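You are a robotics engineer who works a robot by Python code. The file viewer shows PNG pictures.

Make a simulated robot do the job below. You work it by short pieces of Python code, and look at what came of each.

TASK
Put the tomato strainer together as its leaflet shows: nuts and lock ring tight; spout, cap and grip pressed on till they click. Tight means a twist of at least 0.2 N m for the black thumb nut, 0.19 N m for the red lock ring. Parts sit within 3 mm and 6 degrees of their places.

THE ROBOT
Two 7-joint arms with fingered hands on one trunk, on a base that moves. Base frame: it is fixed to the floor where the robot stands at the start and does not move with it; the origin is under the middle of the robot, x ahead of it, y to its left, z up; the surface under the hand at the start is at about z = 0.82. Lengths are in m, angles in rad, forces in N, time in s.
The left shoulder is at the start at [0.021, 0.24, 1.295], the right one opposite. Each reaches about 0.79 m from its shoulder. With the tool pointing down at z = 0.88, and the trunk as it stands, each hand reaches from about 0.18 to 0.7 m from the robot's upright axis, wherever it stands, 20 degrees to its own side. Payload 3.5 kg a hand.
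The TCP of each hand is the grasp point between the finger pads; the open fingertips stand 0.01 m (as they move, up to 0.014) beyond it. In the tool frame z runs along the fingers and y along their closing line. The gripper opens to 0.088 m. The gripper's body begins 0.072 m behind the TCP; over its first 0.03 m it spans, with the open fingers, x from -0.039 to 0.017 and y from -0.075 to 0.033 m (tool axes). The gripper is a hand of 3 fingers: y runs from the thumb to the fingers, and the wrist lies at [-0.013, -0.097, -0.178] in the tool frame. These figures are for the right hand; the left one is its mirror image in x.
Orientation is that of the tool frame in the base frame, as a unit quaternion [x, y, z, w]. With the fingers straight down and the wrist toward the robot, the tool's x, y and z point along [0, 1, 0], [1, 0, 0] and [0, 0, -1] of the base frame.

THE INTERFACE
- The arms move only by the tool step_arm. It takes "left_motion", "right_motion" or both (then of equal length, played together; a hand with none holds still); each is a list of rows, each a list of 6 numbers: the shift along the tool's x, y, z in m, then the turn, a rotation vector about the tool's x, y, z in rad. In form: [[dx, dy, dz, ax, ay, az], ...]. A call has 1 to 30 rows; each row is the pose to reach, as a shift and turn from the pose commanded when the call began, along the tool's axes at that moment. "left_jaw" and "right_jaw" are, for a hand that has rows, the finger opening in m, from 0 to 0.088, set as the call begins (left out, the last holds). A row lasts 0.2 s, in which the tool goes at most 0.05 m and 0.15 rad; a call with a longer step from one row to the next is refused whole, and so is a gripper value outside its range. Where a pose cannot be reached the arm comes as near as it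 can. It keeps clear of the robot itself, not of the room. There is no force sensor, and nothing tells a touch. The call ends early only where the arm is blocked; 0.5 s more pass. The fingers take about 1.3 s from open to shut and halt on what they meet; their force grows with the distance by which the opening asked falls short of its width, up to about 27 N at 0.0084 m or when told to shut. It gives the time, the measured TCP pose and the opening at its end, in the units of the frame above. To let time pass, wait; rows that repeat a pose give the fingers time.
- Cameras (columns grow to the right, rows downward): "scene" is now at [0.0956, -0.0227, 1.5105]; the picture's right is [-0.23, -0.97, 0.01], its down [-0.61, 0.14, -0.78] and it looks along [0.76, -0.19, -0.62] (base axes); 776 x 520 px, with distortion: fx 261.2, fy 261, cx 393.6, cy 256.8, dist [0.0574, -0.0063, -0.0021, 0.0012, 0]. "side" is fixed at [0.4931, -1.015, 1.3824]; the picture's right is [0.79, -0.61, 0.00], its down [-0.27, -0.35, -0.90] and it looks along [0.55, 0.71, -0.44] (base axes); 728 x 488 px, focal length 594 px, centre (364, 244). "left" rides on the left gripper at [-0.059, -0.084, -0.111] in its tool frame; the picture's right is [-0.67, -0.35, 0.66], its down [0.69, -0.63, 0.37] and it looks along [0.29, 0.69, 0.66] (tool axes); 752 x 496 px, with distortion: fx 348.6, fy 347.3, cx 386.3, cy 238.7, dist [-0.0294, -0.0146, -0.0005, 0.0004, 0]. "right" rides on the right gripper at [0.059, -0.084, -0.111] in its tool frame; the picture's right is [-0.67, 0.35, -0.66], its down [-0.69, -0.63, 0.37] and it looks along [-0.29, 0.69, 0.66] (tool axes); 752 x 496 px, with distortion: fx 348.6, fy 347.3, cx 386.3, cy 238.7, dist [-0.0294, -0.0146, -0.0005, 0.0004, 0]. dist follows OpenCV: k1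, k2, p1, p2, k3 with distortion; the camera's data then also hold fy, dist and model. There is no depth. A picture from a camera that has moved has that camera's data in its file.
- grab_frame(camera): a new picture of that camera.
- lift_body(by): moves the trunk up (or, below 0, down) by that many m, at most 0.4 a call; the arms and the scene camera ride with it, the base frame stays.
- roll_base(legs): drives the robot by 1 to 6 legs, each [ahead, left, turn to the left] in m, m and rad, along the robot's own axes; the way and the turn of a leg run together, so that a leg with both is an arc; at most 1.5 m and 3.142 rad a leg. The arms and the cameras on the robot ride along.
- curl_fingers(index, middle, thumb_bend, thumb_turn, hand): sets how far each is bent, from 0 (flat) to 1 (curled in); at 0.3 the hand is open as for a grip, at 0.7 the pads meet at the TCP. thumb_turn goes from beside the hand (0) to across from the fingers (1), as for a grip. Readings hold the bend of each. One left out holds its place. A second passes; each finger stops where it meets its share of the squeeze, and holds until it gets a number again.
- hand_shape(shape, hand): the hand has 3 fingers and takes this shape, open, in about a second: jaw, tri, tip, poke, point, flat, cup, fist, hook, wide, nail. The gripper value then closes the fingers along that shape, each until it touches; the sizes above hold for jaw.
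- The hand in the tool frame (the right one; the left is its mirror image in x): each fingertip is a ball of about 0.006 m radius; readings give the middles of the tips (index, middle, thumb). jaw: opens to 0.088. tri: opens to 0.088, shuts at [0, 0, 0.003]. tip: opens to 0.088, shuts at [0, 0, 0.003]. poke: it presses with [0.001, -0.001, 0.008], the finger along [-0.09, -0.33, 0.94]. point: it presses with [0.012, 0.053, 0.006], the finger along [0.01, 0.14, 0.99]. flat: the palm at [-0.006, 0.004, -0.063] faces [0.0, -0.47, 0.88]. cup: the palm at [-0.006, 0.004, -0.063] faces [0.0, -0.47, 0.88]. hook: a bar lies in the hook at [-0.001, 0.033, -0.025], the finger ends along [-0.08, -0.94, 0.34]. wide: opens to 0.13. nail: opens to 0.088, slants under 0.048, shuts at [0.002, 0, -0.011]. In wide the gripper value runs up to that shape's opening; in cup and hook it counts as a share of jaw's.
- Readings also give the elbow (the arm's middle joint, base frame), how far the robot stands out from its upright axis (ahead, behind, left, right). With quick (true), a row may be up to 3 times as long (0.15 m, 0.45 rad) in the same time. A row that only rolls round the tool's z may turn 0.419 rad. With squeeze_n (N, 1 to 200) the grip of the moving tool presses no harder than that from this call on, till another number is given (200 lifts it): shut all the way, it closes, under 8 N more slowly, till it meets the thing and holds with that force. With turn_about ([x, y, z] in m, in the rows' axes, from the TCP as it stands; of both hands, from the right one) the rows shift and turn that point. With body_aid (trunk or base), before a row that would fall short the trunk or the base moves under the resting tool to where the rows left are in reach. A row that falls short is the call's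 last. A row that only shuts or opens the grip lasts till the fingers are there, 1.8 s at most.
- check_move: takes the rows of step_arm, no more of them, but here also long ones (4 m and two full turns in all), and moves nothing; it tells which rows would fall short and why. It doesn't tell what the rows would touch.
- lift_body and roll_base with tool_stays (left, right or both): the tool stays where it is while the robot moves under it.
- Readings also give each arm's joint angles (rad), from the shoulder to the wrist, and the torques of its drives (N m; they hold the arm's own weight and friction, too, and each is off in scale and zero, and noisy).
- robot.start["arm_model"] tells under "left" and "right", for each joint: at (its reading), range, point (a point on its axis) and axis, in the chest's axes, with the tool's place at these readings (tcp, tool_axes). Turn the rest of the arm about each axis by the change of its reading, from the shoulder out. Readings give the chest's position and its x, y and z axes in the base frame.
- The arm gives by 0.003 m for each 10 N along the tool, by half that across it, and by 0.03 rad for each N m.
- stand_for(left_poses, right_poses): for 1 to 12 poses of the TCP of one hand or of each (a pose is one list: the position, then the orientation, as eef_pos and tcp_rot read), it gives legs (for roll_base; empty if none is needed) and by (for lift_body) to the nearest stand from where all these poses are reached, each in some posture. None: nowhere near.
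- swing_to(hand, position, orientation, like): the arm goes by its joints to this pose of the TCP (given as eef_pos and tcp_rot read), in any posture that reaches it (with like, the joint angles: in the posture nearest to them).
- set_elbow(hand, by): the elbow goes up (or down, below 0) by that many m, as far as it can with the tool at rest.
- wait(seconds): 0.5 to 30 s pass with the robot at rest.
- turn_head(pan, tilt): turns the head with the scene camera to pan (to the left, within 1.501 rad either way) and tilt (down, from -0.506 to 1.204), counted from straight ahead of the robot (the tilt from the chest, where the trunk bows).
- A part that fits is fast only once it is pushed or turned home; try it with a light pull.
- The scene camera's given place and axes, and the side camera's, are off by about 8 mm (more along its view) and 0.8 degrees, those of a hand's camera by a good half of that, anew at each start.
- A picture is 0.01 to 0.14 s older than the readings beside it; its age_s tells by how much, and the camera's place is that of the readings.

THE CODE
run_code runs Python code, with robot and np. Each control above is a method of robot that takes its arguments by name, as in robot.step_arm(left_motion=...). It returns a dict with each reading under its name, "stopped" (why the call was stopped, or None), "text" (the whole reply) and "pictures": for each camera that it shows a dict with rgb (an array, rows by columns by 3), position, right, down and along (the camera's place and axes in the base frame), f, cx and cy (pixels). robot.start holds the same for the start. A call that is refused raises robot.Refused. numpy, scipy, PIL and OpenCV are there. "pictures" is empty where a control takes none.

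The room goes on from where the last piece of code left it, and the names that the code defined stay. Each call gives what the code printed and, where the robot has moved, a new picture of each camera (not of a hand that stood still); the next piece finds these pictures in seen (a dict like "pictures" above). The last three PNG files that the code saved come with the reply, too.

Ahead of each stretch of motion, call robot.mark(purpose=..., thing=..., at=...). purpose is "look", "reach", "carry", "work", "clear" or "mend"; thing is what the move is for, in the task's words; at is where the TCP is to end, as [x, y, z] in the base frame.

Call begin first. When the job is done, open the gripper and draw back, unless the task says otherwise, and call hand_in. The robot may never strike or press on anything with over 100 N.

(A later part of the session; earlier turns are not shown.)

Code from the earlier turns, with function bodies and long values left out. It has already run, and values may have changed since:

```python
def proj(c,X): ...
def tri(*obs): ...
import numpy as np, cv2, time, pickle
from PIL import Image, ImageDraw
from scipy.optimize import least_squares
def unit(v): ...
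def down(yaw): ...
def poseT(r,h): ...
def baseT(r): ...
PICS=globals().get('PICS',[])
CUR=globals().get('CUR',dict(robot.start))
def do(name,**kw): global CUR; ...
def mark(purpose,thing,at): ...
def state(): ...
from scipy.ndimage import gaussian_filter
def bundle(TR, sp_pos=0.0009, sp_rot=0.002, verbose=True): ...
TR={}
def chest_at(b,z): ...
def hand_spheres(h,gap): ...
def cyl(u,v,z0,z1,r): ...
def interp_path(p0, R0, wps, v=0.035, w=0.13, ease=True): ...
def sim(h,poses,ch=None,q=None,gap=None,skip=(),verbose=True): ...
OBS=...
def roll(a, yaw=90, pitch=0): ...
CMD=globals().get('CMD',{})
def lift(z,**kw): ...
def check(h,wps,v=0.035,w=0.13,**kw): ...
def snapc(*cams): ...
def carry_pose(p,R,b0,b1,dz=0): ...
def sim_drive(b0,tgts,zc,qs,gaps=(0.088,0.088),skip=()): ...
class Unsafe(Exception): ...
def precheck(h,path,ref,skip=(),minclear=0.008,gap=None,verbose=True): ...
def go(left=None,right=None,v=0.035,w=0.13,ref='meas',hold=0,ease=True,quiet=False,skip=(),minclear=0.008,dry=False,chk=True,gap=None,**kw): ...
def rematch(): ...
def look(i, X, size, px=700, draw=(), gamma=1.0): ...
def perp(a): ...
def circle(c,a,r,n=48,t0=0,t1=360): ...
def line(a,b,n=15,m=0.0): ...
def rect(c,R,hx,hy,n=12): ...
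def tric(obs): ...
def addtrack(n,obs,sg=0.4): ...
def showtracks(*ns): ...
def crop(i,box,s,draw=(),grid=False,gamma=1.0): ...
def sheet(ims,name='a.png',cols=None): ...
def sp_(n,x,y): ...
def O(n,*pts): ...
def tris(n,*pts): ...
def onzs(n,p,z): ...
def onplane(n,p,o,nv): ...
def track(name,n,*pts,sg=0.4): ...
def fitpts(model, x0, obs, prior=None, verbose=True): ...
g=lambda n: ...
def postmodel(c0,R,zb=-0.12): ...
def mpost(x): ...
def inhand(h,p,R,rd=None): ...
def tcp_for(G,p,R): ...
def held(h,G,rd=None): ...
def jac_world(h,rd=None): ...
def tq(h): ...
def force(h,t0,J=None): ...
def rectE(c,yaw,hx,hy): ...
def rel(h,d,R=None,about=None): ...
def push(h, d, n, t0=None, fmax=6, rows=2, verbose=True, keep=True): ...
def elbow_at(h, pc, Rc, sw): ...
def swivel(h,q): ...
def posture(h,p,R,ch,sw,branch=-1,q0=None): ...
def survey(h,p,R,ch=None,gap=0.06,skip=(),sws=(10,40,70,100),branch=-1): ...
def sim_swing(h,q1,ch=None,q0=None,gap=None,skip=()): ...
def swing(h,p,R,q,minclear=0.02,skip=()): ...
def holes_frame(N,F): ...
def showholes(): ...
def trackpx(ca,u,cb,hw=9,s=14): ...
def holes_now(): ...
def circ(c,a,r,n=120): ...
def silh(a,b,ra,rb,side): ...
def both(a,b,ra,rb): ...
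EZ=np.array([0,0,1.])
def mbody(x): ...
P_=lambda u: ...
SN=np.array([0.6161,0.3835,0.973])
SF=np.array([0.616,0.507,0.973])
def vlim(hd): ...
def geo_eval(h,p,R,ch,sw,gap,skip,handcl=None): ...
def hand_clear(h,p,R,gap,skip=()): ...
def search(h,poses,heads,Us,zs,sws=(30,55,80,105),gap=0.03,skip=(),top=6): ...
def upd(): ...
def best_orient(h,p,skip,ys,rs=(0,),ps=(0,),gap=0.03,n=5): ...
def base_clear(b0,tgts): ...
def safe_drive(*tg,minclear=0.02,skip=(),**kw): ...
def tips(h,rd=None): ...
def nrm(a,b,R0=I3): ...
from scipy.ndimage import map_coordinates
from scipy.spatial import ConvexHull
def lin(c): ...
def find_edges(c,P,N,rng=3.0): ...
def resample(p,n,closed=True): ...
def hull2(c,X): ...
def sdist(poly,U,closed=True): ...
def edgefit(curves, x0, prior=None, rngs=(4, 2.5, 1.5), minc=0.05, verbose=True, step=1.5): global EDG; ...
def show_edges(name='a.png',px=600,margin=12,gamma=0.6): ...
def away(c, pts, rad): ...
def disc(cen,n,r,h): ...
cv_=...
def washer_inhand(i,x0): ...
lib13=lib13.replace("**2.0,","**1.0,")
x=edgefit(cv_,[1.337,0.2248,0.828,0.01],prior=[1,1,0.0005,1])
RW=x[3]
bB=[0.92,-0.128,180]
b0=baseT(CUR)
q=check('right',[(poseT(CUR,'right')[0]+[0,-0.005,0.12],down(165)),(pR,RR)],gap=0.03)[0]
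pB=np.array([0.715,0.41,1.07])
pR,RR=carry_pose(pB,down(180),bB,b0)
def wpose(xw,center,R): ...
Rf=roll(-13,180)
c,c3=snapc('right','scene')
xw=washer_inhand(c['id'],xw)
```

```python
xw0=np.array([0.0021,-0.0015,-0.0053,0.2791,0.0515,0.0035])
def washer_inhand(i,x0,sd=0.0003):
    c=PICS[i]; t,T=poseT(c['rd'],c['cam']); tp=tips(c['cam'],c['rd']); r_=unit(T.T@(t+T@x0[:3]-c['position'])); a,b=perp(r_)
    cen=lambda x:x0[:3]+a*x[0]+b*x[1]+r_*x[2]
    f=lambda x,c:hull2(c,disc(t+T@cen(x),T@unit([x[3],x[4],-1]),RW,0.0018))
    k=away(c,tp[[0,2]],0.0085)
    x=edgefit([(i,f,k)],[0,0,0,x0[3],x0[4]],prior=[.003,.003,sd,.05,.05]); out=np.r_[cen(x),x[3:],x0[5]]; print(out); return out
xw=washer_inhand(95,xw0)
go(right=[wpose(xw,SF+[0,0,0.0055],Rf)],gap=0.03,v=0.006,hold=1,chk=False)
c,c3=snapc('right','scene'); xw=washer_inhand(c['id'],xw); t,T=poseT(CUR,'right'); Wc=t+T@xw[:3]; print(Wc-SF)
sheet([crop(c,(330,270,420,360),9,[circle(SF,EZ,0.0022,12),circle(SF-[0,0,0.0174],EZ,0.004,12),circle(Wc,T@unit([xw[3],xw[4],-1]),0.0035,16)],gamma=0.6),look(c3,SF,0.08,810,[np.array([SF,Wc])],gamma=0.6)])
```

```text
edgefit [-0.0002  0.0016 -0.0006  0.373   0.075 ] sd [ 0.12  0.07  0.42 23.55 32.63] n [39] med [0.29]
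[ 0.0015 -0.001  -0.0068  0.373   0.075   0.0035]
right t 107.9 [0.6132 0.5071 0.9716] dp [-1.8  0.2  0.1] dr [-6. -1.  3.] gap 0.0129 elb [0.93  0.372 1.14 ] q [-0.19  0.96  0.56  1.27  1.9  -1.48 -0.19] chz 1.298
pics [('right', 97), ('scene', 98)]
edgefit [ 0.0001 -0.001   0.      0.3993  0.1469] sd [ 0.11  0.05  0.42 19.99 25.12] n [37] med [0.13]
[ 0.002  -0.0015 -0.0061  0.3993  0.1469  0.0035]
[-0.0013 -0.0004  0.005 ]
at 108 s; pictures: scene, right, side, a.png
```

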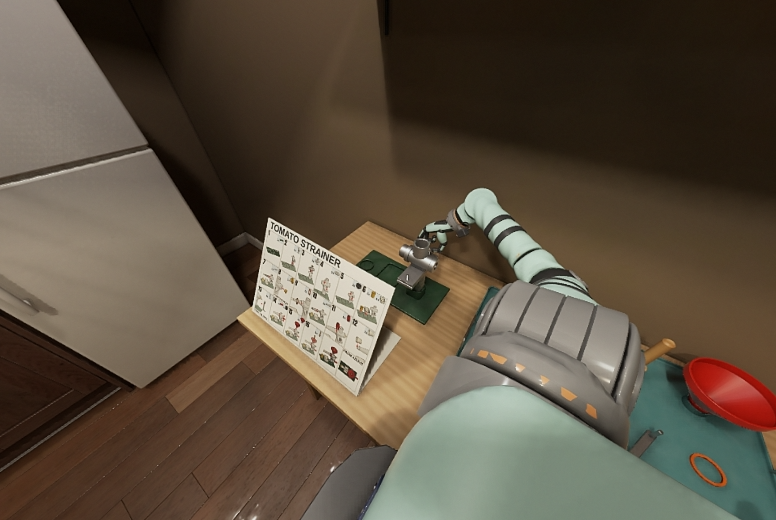

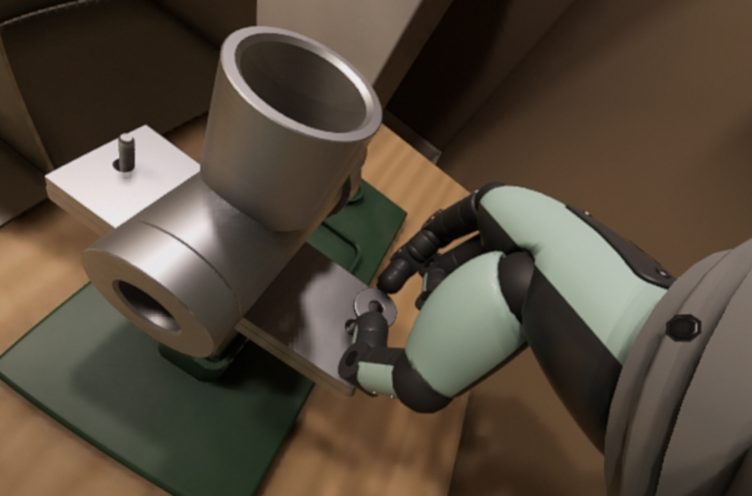

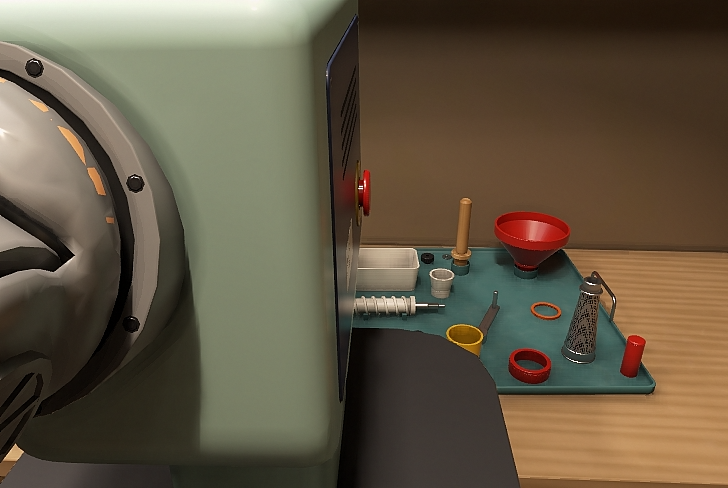

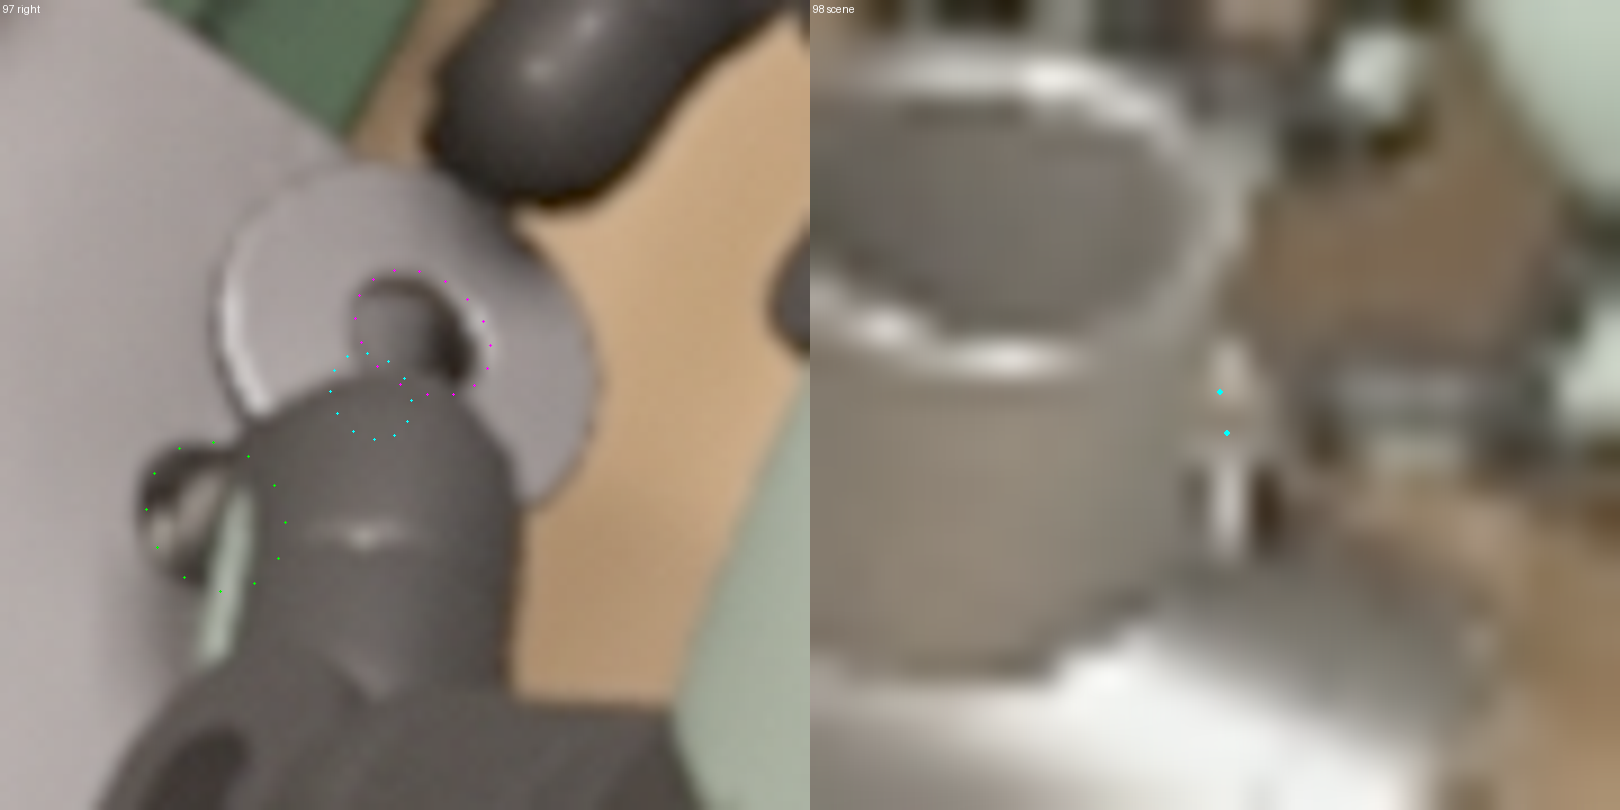

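```python
def show_w(S_):
    global xw
    c,=snapc('right'); xw=washer_inhand(c['id'],xw); t,T=poseT(CUR,'right'); Wc=t+T@xw[:3]; print('washer-stud',(Wc-S_)*1e3)
    return crop(c,(330,270,420,360),7,[circle(S_,EZ,0.0022,12),circle(S_-[0,0,0.0174],EZ,0.004,12),circle(Wc,T@unit([xw[3],xw[4],-1]),0.0035,16)],gamma=0.6)
t0=tq('right')
go(right=[rel('right',[0.001,0.0003,-0.003])],ref='cmd',chk=False,v=0.002); print(force('right',t0))
sheet([show_w(SF)])
```

```text
right t 108.7 [0.6146 0.5082 0.9697] dp [-1.4  1.   1.2] dr [-5.  3.  2.] gap 0.0129 elb [0.93  0.372 1.14 ] q [-0.19  0.95  0.56  1.27  1.9  -1.48 -0.2 ] chz 1.298
[-0.1641  0.0325 -0.4236]
pics [('right', 99)]
edgefit [-0.0009  0.001  -0.0002  0.3554  0.115 ] sd [ 0.15  0.09  0.42 31.71 43.49] n [27] med [0.11]
[ 0.0009 -0.0015 -0.0069  0.3554  0.115   0.0035]
washer-stud [0.1629 1.9288 3.6085]
at 109 s; pictures: scene, side, a.png
```

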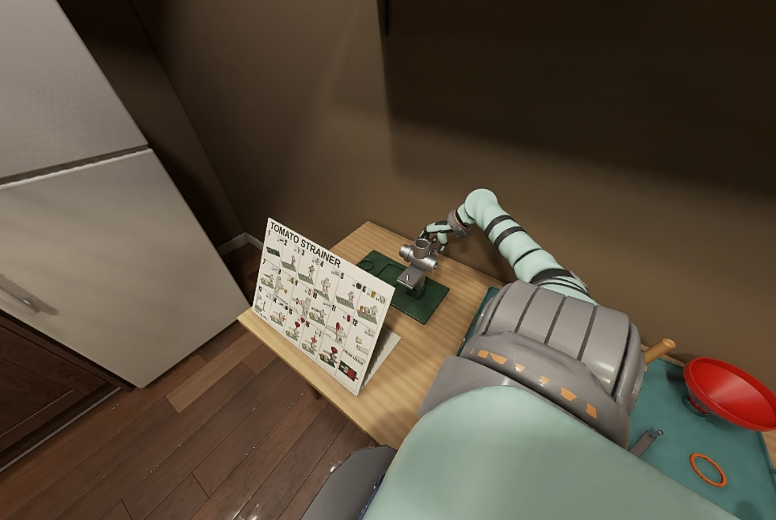

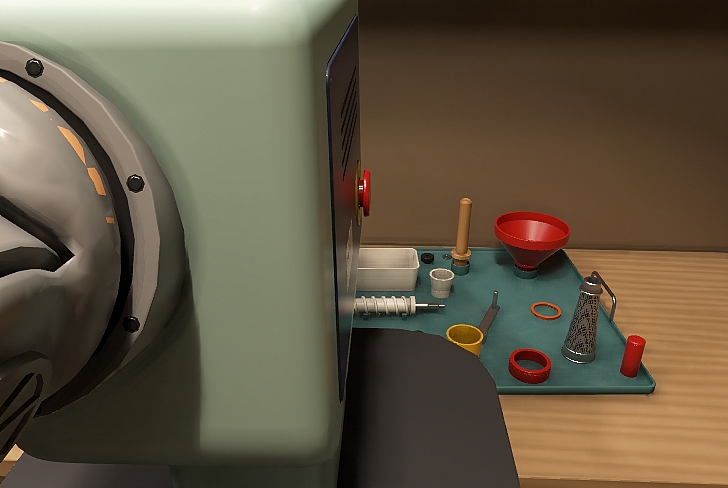

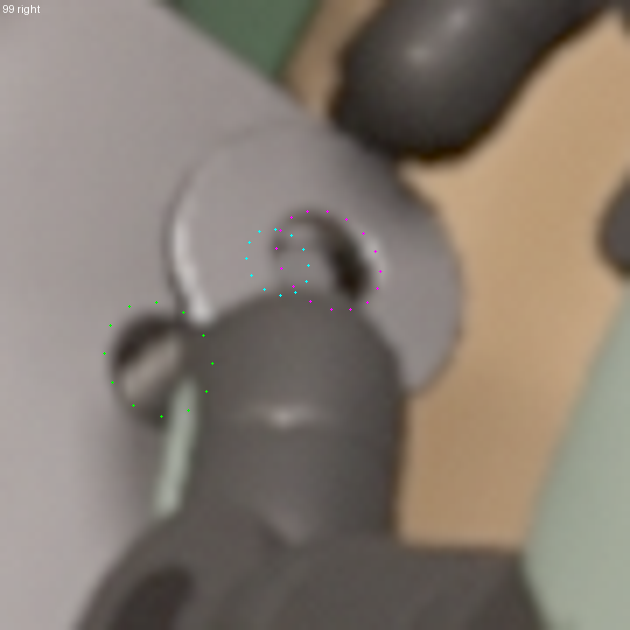

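```python
ok=push('right',[0,-0.0004,-0.006],2,t0,fmax=2.5,keep=False)
c,=snapc('right'); sheet([crop(c,(330,270,420,360),7,gamma=0.6)])
```

```text
0 moved [-0.2 -1.1 -2.3] F [-1.2  0.7 -0.5] gap 0.0129
1 moved [-1.5 -0.9 -5.6] F [-0.6 -0.1  0.1] gap 0.0129
pics [('right', 100)]
at 110 s; pictures: scene, right, side, a.png
```

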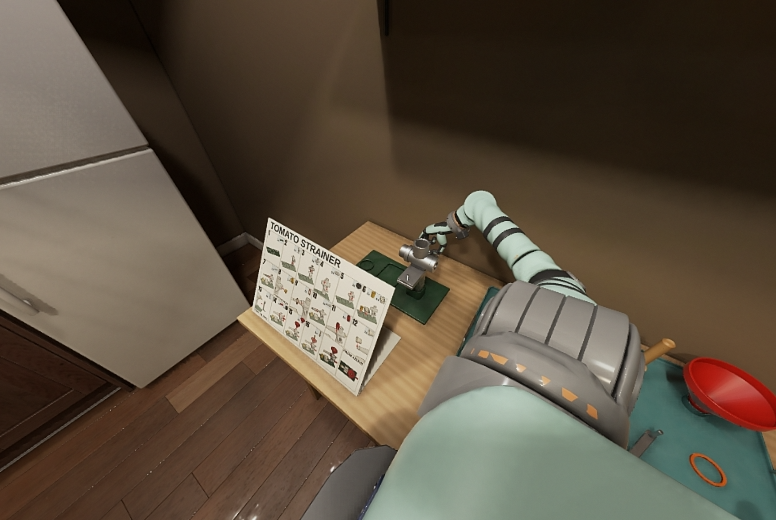

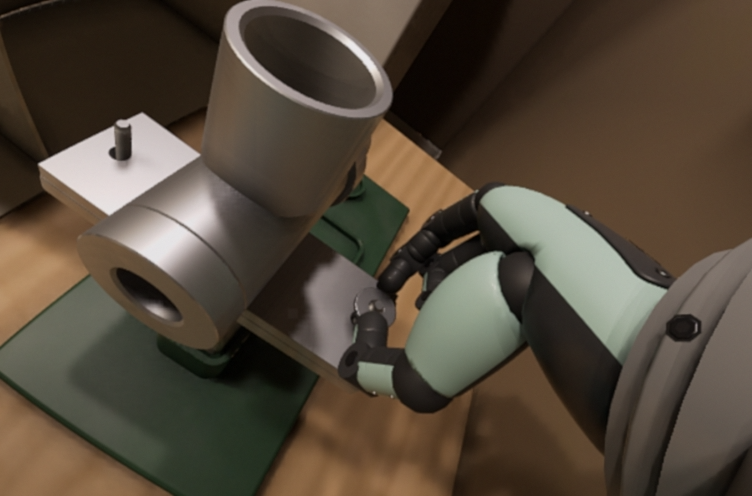

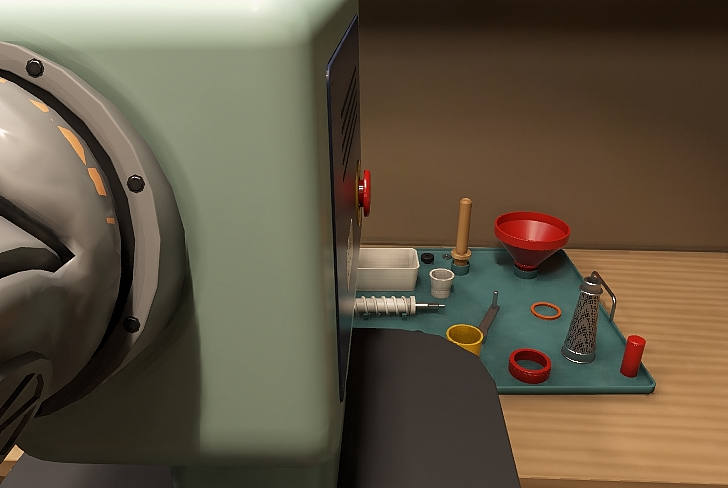

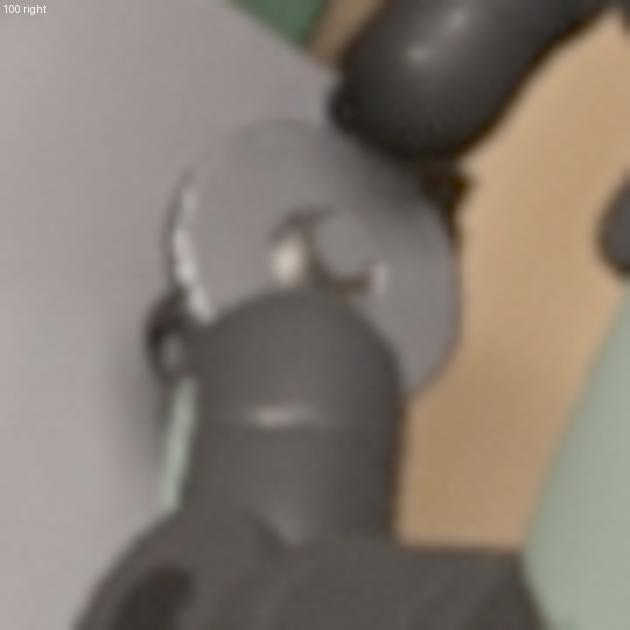

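```python
ok=push('right',[0.0005,0,-0.0085],2,t0,fmax=2.5,keep=False)
mark('clear','washer',CMD['right'][0]+[0,0,0.035])
go(right=[CMD['right']],ref='cmd',chk=False,right_jaw=0.03,hold=2,quiet=True)
go(right=[rel('right',[0,0.003,0.035])],ref='cmd',chk=False,v=0.015)
c,=snapc('right'); sheet([look(c,SF-[0,0,0.01],0.06,600,gamma=0.6)])
```

```text
0 moved [ 0.8  2.1 -3.6] F [-0.9  0.3 -0.9] gap 0.0129
1 moved [ 0.9 -0.2 -9.7] F [0.3 0.1 0.8] gap 0.0132
right t 114.1 [0.6161 0.5088 0.99  ] dp [-0.4 -1.   1. ] dr [-5.  3.  2.] gap 0.0291 elb [0.936 0.38  1.149] q [-0.22  0.99  0.58  1.31  1.93 -1.5  -0.15] chz 1.298
pics [('right', 101)]
at 114 s; pictures: scene, right, side, a.png
```

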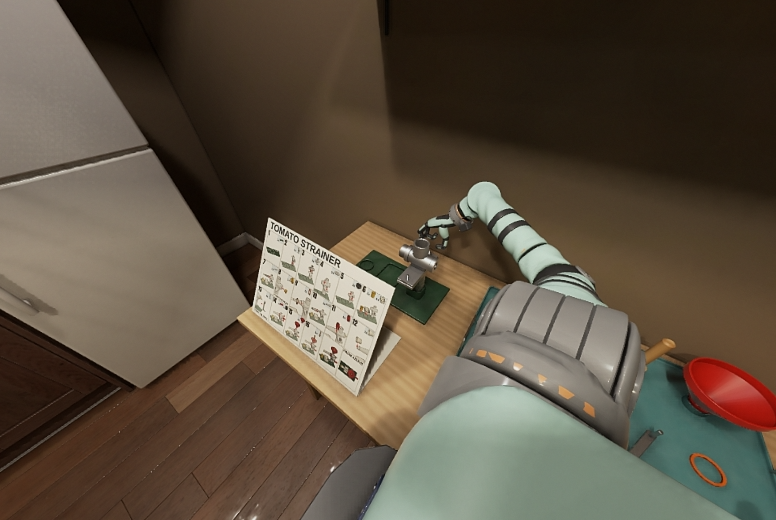

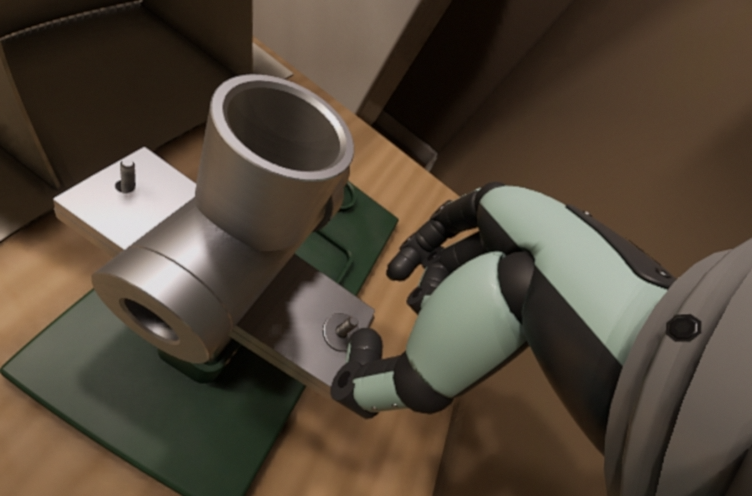

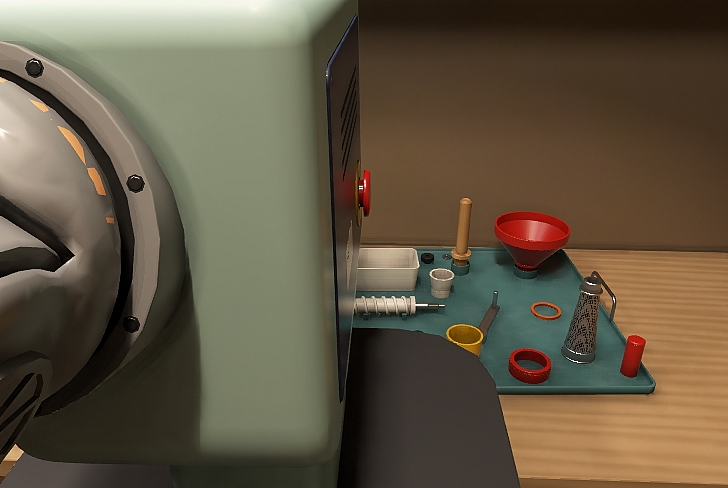

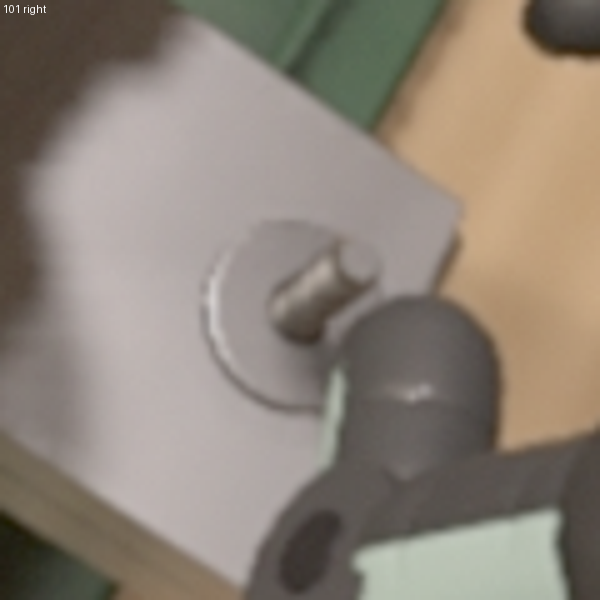

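```python
def overlay_spheres(i,h,box,s):
    c=PICS[i]; rd=c['rd']; t,T=poseT(rd,h); S=hand_spheres(h,rd[h+'_finger_gap']); X=S[:,:3]@T.T+t
    im=crop(i,box,s,gamma=0.7); D=ImageDraw.Draw(im)
    for k in range(24,len(S)):
        P=circle(X[k],X[k]-c['position'],S[k,3],30); p=(proj(c,P)-box[:2]+.5)*s-.5; D.line([tuple(a) for a in np.r_[p,p[:1]]],fill='red' if k>=36 else 'blue')
    return im
sheet([overlay_spheres(88,'right',(570,260,776,466),3),overlay_spheres(22,'right',(360,90,510,240),4.1),overlay_spheres(19,'right',(490,110,750,370),2.37),overlay_spheres(98,'right',(400,165,510,275),5.6),overlay_spheres(53,'right',(300,140,420,260),5.1),overlay_spheres(56,'right',(480,0,752,272),2.27)],cols=3)
hp=g('hopper')
cv_=[(i,lambda x,c:hull2(c,circle(x[:3],EZ,x[3],60)),None) for i in(87,88,19,1,96)]
sheet([look(i,hp,0.2,400,[circle(hp,EZ,0.066)]) for i in(87,88,1,96)],'b.png')
```

```text
at 114 s; pictures: a.png, b.png
```

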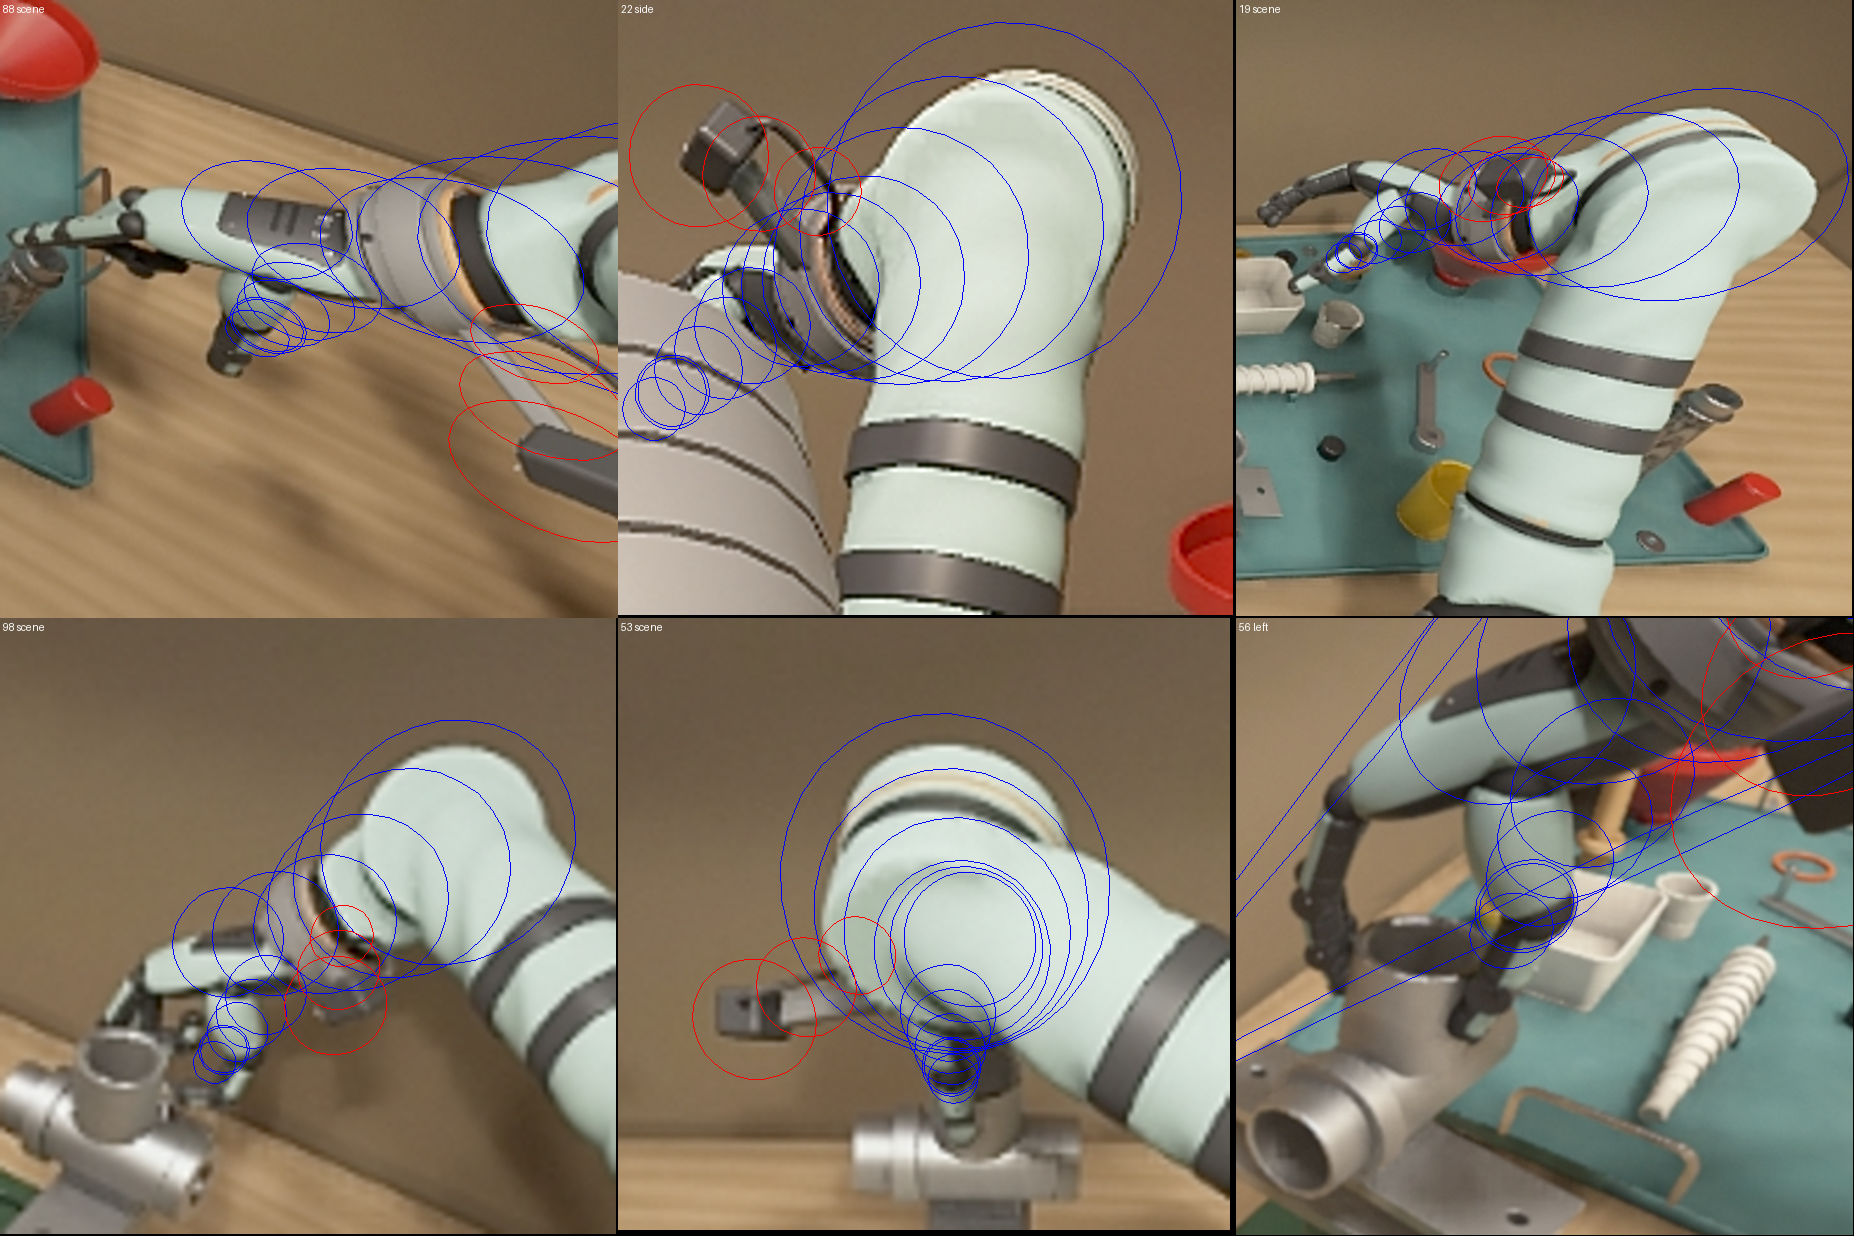

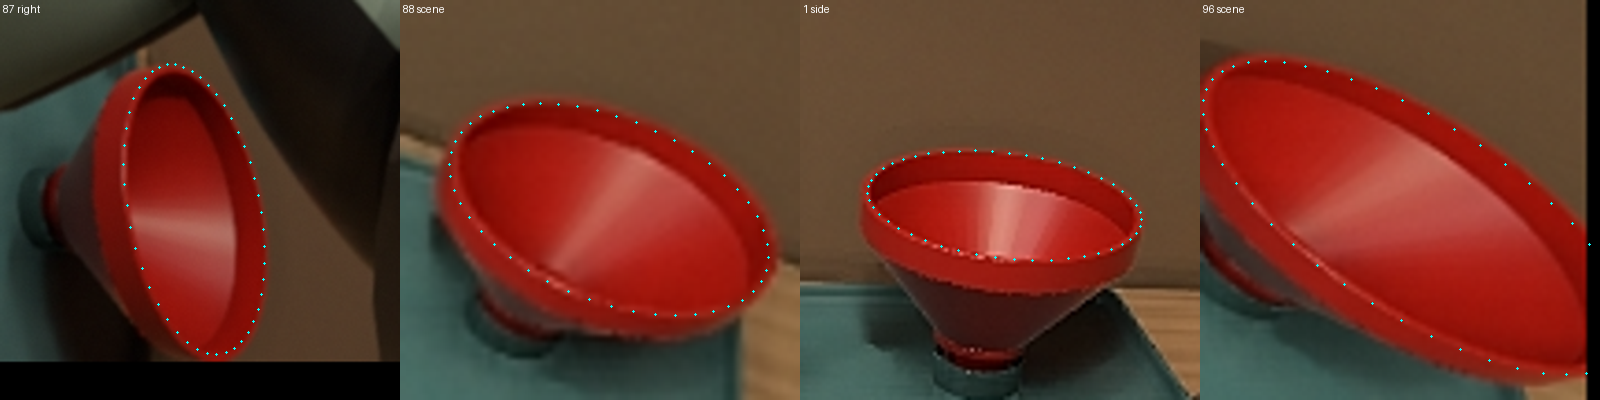

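```python
lib14=r'''
SHAPE={}
def hand_spheres(h,gap):
    g=gap/2+0.006; S=[]; shape=SHAPE.get(h) or CUR[h+'_shape']
    def seg(a,b,ra,rb,n):
        for t in np.linspace(0,1,n): S.append(list(np.array(a)*(1-t)+np.array(b)*t)+[ra*(1-t)+rb*t])
    if shape=='nail' and gap<0.06:
        d=(0.003,g+0.018,-0.02); k=(0.008,0.032+0.5*g,-0.048)
        seg((0.001,g,-0.011),d,0.0065,0.008,3); seg(d,k,0.008,0.010,3); seg(k,(0.008,0.018,-0.085),0.010,0.012,4)
        seg((-0.008,-0.003,-0.04),(-0.011,0.03,-0.04),0.007,0.010,6); seg((-0.011,0.03,-0.04),(-0.014,0.018,-0.085),0.010,0.011,4)
        d=(0,-g-0.024,-0.015); k=(0,-0.036-0.5*g,-0.043)
        seg((0.001,-g,-0.011),d,0.0065,0.009,3); seg(d,k,0.009,0.012,3); seg(k,(-0.002,-0.04,-0.08),0.013,0.016,4)
    else:
        for x0,x1 in((0.005,0.010),(-0.009,-0.014)):
            k=(x1,0.028+0.45*g,-0.045)
            seg((x0,g,0.003),k,0.0065,0.010,6); seg(k,(x1,0.018,-0.085),0.010,0.012,4)
        k=(0,-0.022-0.45*g,-0.043)
        seg((0,-g,0.002),k,0.007,0.012,6); seg(k,(-0.002,-0.04,-0.08),0.013,0.016,4)
    seg((-0.006,-0.01,-0.088),(-0.012,-0.05,-0.115),0.021,0.03,3)
    seg((-0.012,-0.063,-0.133),(-0.013,-0.097,-0.178),0.034,0.048,3)
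    seg((0.064,-0.091,-0.118),(0.025,-0.068,-0.118),0.017,0.009,3)
    S=np.array(S)
    if h=='left': S[:,0]*=-1
    return S
'''
open('lib14.py','w').write(lib14); exec(lib14)
OBS['hopperA']=cyl(1.306,0.545,0.912,0.930,0.069); OBS['hopperM']=cyl(1.306,0.545,0.885,0.912,0.06)
WF=g('washerF').copy()
best_orient('right',[WF[0],WF[1],0.821],('tray','table'),range(135,176,5),(-5,0,5),gap=0.028,n=6)
for U in(1.25,1.3,1.35,1.4,1.45):
    print(U); search('right',[([WF[0],WF[1],0.821],down(155)),([WF[0],WF[1],1.0],down(155))],(180,),[U],(1.1,1.17,1.24,1.295))
```

```text
(155, -5, 0, 'hopperA/wrist 3 pusher/cam 14 pusherB/thumb 16')
   (160, 5, 0, 'hopperA/wrist 3 pusher/wrist 10 pusherB/thumb 12')
   (155, 0, 0, 'hopperA/wrist 3 pusher/cam 12 pusherB/thumb 13')
   (155, 5, 0, 'hopperA/wrist 3 pusher/wrist 5 pusherB/thumb 9')
   (150, 0, 0, 'hopperA/wrist 2 pusher/cam 7 pusherB/thumb 9')
   (145, 0, 0, 'hopperA/wrist 1 pusher/cam 2 pusherB/thumb 5')
1.25
   (0.51, 180, 1.25, 1.17, [(105, 0.037, (0.496), 36), (55, 0.067, (0.467), 78)])
1.3
   (0.54, 180, 1.3, 1.24, [(105, 0.038, (0.523), 30), (55, 0.066, (0.468), 71)])
1.35
   (0.54, 180, 1.35, 1.24, [(105, 0.038, (0.526), 28), (55, 0.065, (0.472), 69)])
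1.4
   (0.54, 180, 1.4, 1.24, [(105, 0.038, (0.534), 26), (55, 0.063, (0.481), 67)])
1.45
   (0.51, 180, 1.45, 1.24, [(80, 0.033, (0.547), 35), (55, 0.062, (0.495), 65)])
at 114 s; pictures: none, as the robot has not moved
```

```python
best_orient('right',[WF[0],WF[1],0.821],('tray','table'),range(150,166,3),(-6,-3,0),(-2.5,),gap=0.028,n=4)
Rw=roll(-3,157,-2.5)
mark('reach','washer',[WF[0],WF[1],0.821])
go(right=[(np.array([0.66,0.53,1.06]),roll(-8,175)),(np.array([0.745,0.585,1.125]),Rw)],right_jaw=0.028)
bC=[1.33,-0.125,180]
safe_drive(bC); lift(1.24); state()
c,=snapc('right')
q=check('right',[(np.array([WF[0],WF[1],1.0]),Rw),(np.array([WF[0],WF[1],0.821]),Rw)],skip=('tray','table'))
```

```text
(156, -6, -2.5, 'hopperA/cam 10 pusher/cam 11 pusherB/thumb 18')
   (156, -3, -2.5, 'pusher/cam 9 hopperA/wrist 9 pusherB/thumb 16')
   (156, 0, -2.5, 'pusher/cam 8 hopperA/wrist 9 pusherB/thumb 13')
   (153, -6, -2.5, 'pusher/cam 8 hopperA/wrist 8 pusherB/thumb 16')
right n 7 err 0.0000 margin j1 0.41 | q [-0.74  1.09  1.08  1.55  1.91 -1.55  0.23] elb [1.039 0.383 1.228] | hNeck/finger 43 hCollar/finger 44 hTube/thumb 44 wall/finger 50
right t 116.7 [0.7422 0.5844 1.126 ] dp [-2.8 -0.6  1. ] dr [ 2.  5. -1.] gap 0.0284 elb [1.039 0.383 1.226] q [-0.74  1.08  1.09  1.56  1.91 -1.56  0.24] chz 1.297
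drive left wallR/upper 474 table/thumb 556 leaflet/finger 578
drive right wall/finger 54 pusher/thumb 155 hNeck/finger 173
base margin 0.000
base [  1.3313  -0.1269 179.8028]
t 121.0 base [  1.3312  -0.1269 179.8028] chest [ 1.3427 -0.124   1.2381] pitch 3.1 travel [-0.315, 0.14] out [0.541, 0.259, 0.589, 0.744]
left [ 0.8506 -0.3805  1.1225] y [-0.9587  0.1248  0.2554] z [-0.2261  0.2101 -0.9512] gap 0.0876 jaw elb [ 1.18   -0.6462  1.2288] q [ 0.69  1.44 -0.48  2.19  1.34 -1.12  1.25]
right [1.1542 0.5813 1.0694] y [-0.922   0.3854 -0.038 ] z [ 0.0139 -0.0651 -0.9978] gap 0.0284 nail elb [1.46   0.3803 1.2018] q [-0.88  1.12  1.1   1.56  1.98 -1.41  0.18]
pics [('right', 102)]
right n 9 err 0.0000 margin j1 0.31 | q [-0.37  0.86  0.68  1.03  1.69 -1.1  -0.43] elb [1.39  0.354 1.069] | hopperA/cam 10 pusher/cam 10 pusherB/thumb 16 nut2/finger 18
at 121 s; pictures: scene, right, left, side
```

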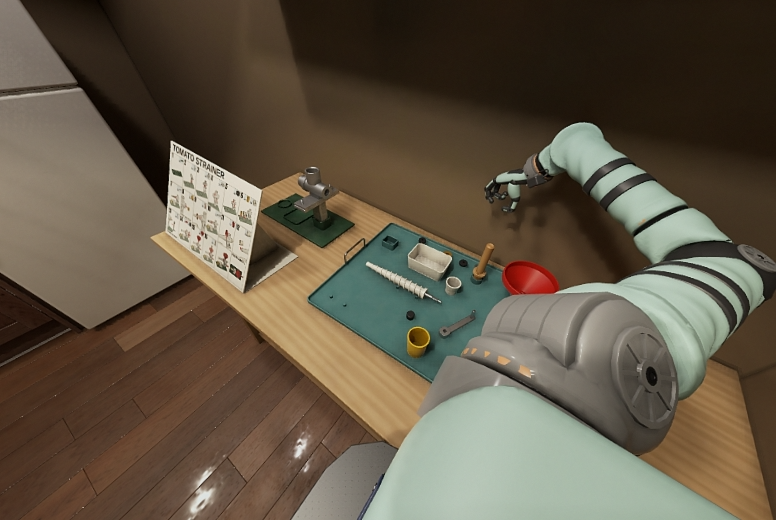

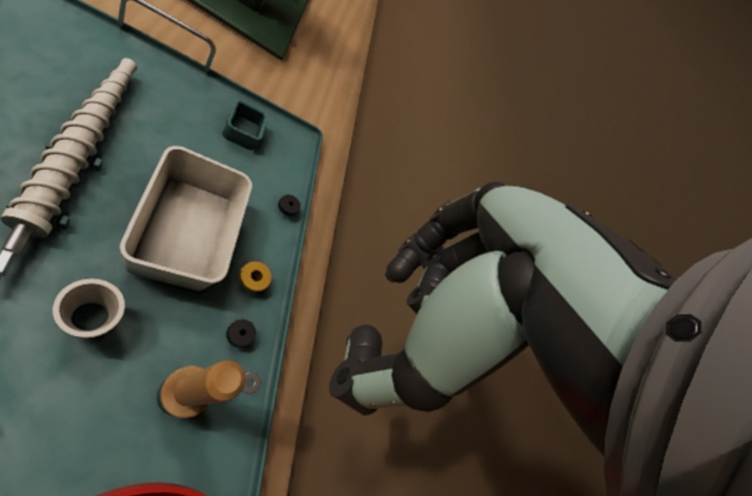

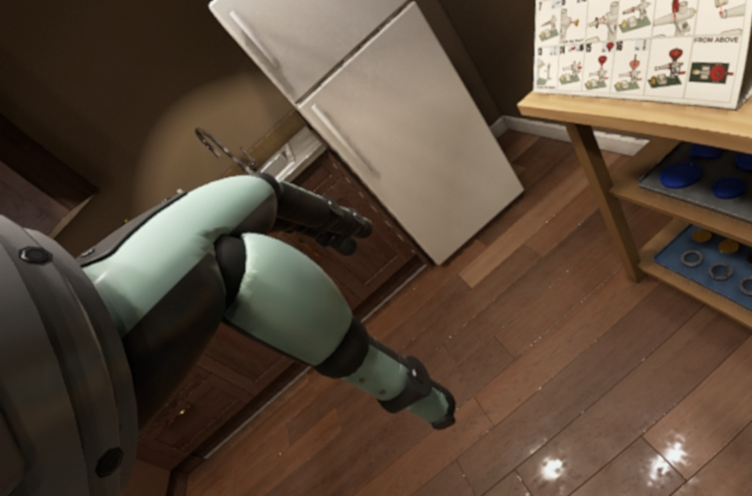

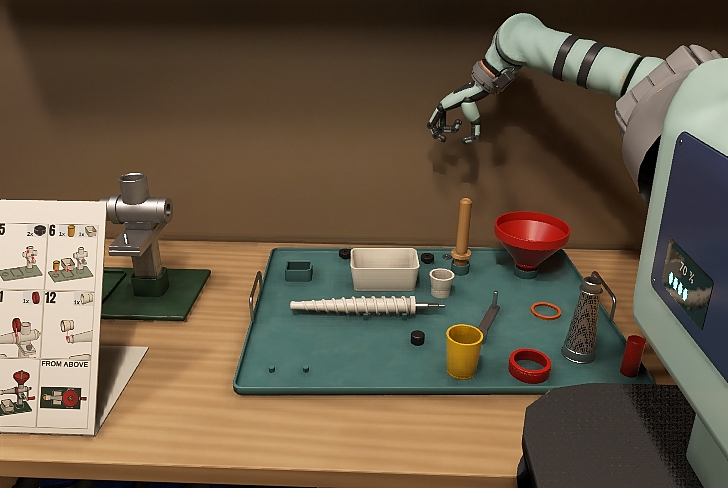

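```python
sheet([crop(102,(0,40,340,496),3.3,gamma=0.7)],'c.png')
def autoc(i,X,r,h,n=EZ):
    return edgefit([(i,lambda x,c:hull2(c,disc([x[0],x[1],X[2]],n,x[2],h)),None)],[X[0],X[1],r],prior=[.01,.01,.002])
for n,u in dict(nut1=(289.5,204.5),bush=(256.5,275.5),nut2=(241.5,333),washerF=(251.5,382),pusher=(226,381)).items():
    t=TR['m_'+n]; t['obs'][102]=(np.array(u,float),0.6); t['X']=tri(*[(PICS[i],v[0]) for i,v in t['obs'].items()])[0]
bundle(TR,0.0005,0.001,verbose=False); showtracks('nut1','bush','nut2','washerF','pusher'); upd()
WF=g('washerF').copy(); Rw=roll(-4,157,-2.5)
go(right=[(np.array([WF[0],WF[1],1.02]),Rw),(np.array([WF[0],WF[1],0.862]),Rw)],v=0.025,minclear=0.006)
c,c4=snapc('right','side')
sheet([crop(c,(200,200,450,450),3,[tips('right'),circle(WF,EZ,0.0095)],gamma=0.6),crop(c4,(410,130,580,300),4.4,gamma=0.6)])
```

```text
nut1 [0.9568 0.5999 0.8404] [0.8 0.7 0.9] {83: 0.0, 55: 0.4, 47: 0.5, 102: 1.1}
bush [1.0621 0.5832 0.8459] [0.7 0.6 0.8] {83: 0.1, 55: 0.2, 51: 0.4, 102: 0.3}
nut2 [1.1207 0.5869 0.8407] [0.7 0.6 0.8] {83: 0.3, 55: 0.4, 47: 0.4, 1: 0.5, 51: 0.3, 102: 0.8}
washerF [1.1616 0.6114 0.8279] [0.6 0.6 0.8] {8: 0.1, 1: 0.5, 83: 0.2, 55: 0.6, 47: 0.3, 51: 0.1, 45: 0.2, 102: 0.5}
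pusher [1.1822 0.552  0.9751] [0.5 0.6 0.9] {11: 0.3, 8: 0.4, 0: 0.1, 1: 0.6, 102: 0.3}
right n 10 err 0.0000 margin j1 0.30 | q [-0.45  0.91  0.72  1.13  1.74 -1.16 -0.32] elb [1.406 0.361 1.088] | pusher/cam 11 pusherB/thumb 21 wall/finger 22 hopperA/thumb 33
right t 123.6 [1.1621 0.6109 0.8615] dp [ 0.5 -0.4 -0.5] dr [0. 1. 3.] gap 0.0284 elb [1.407 0.361 1.085] q [-0.46  0.91  0.72  1.14  1.75 -1.16 -0.32] chz 1.238
pics [('right', 103), ('side', 104)]
at 124 s; pictures: scene, right, side, c.png, a.png
```

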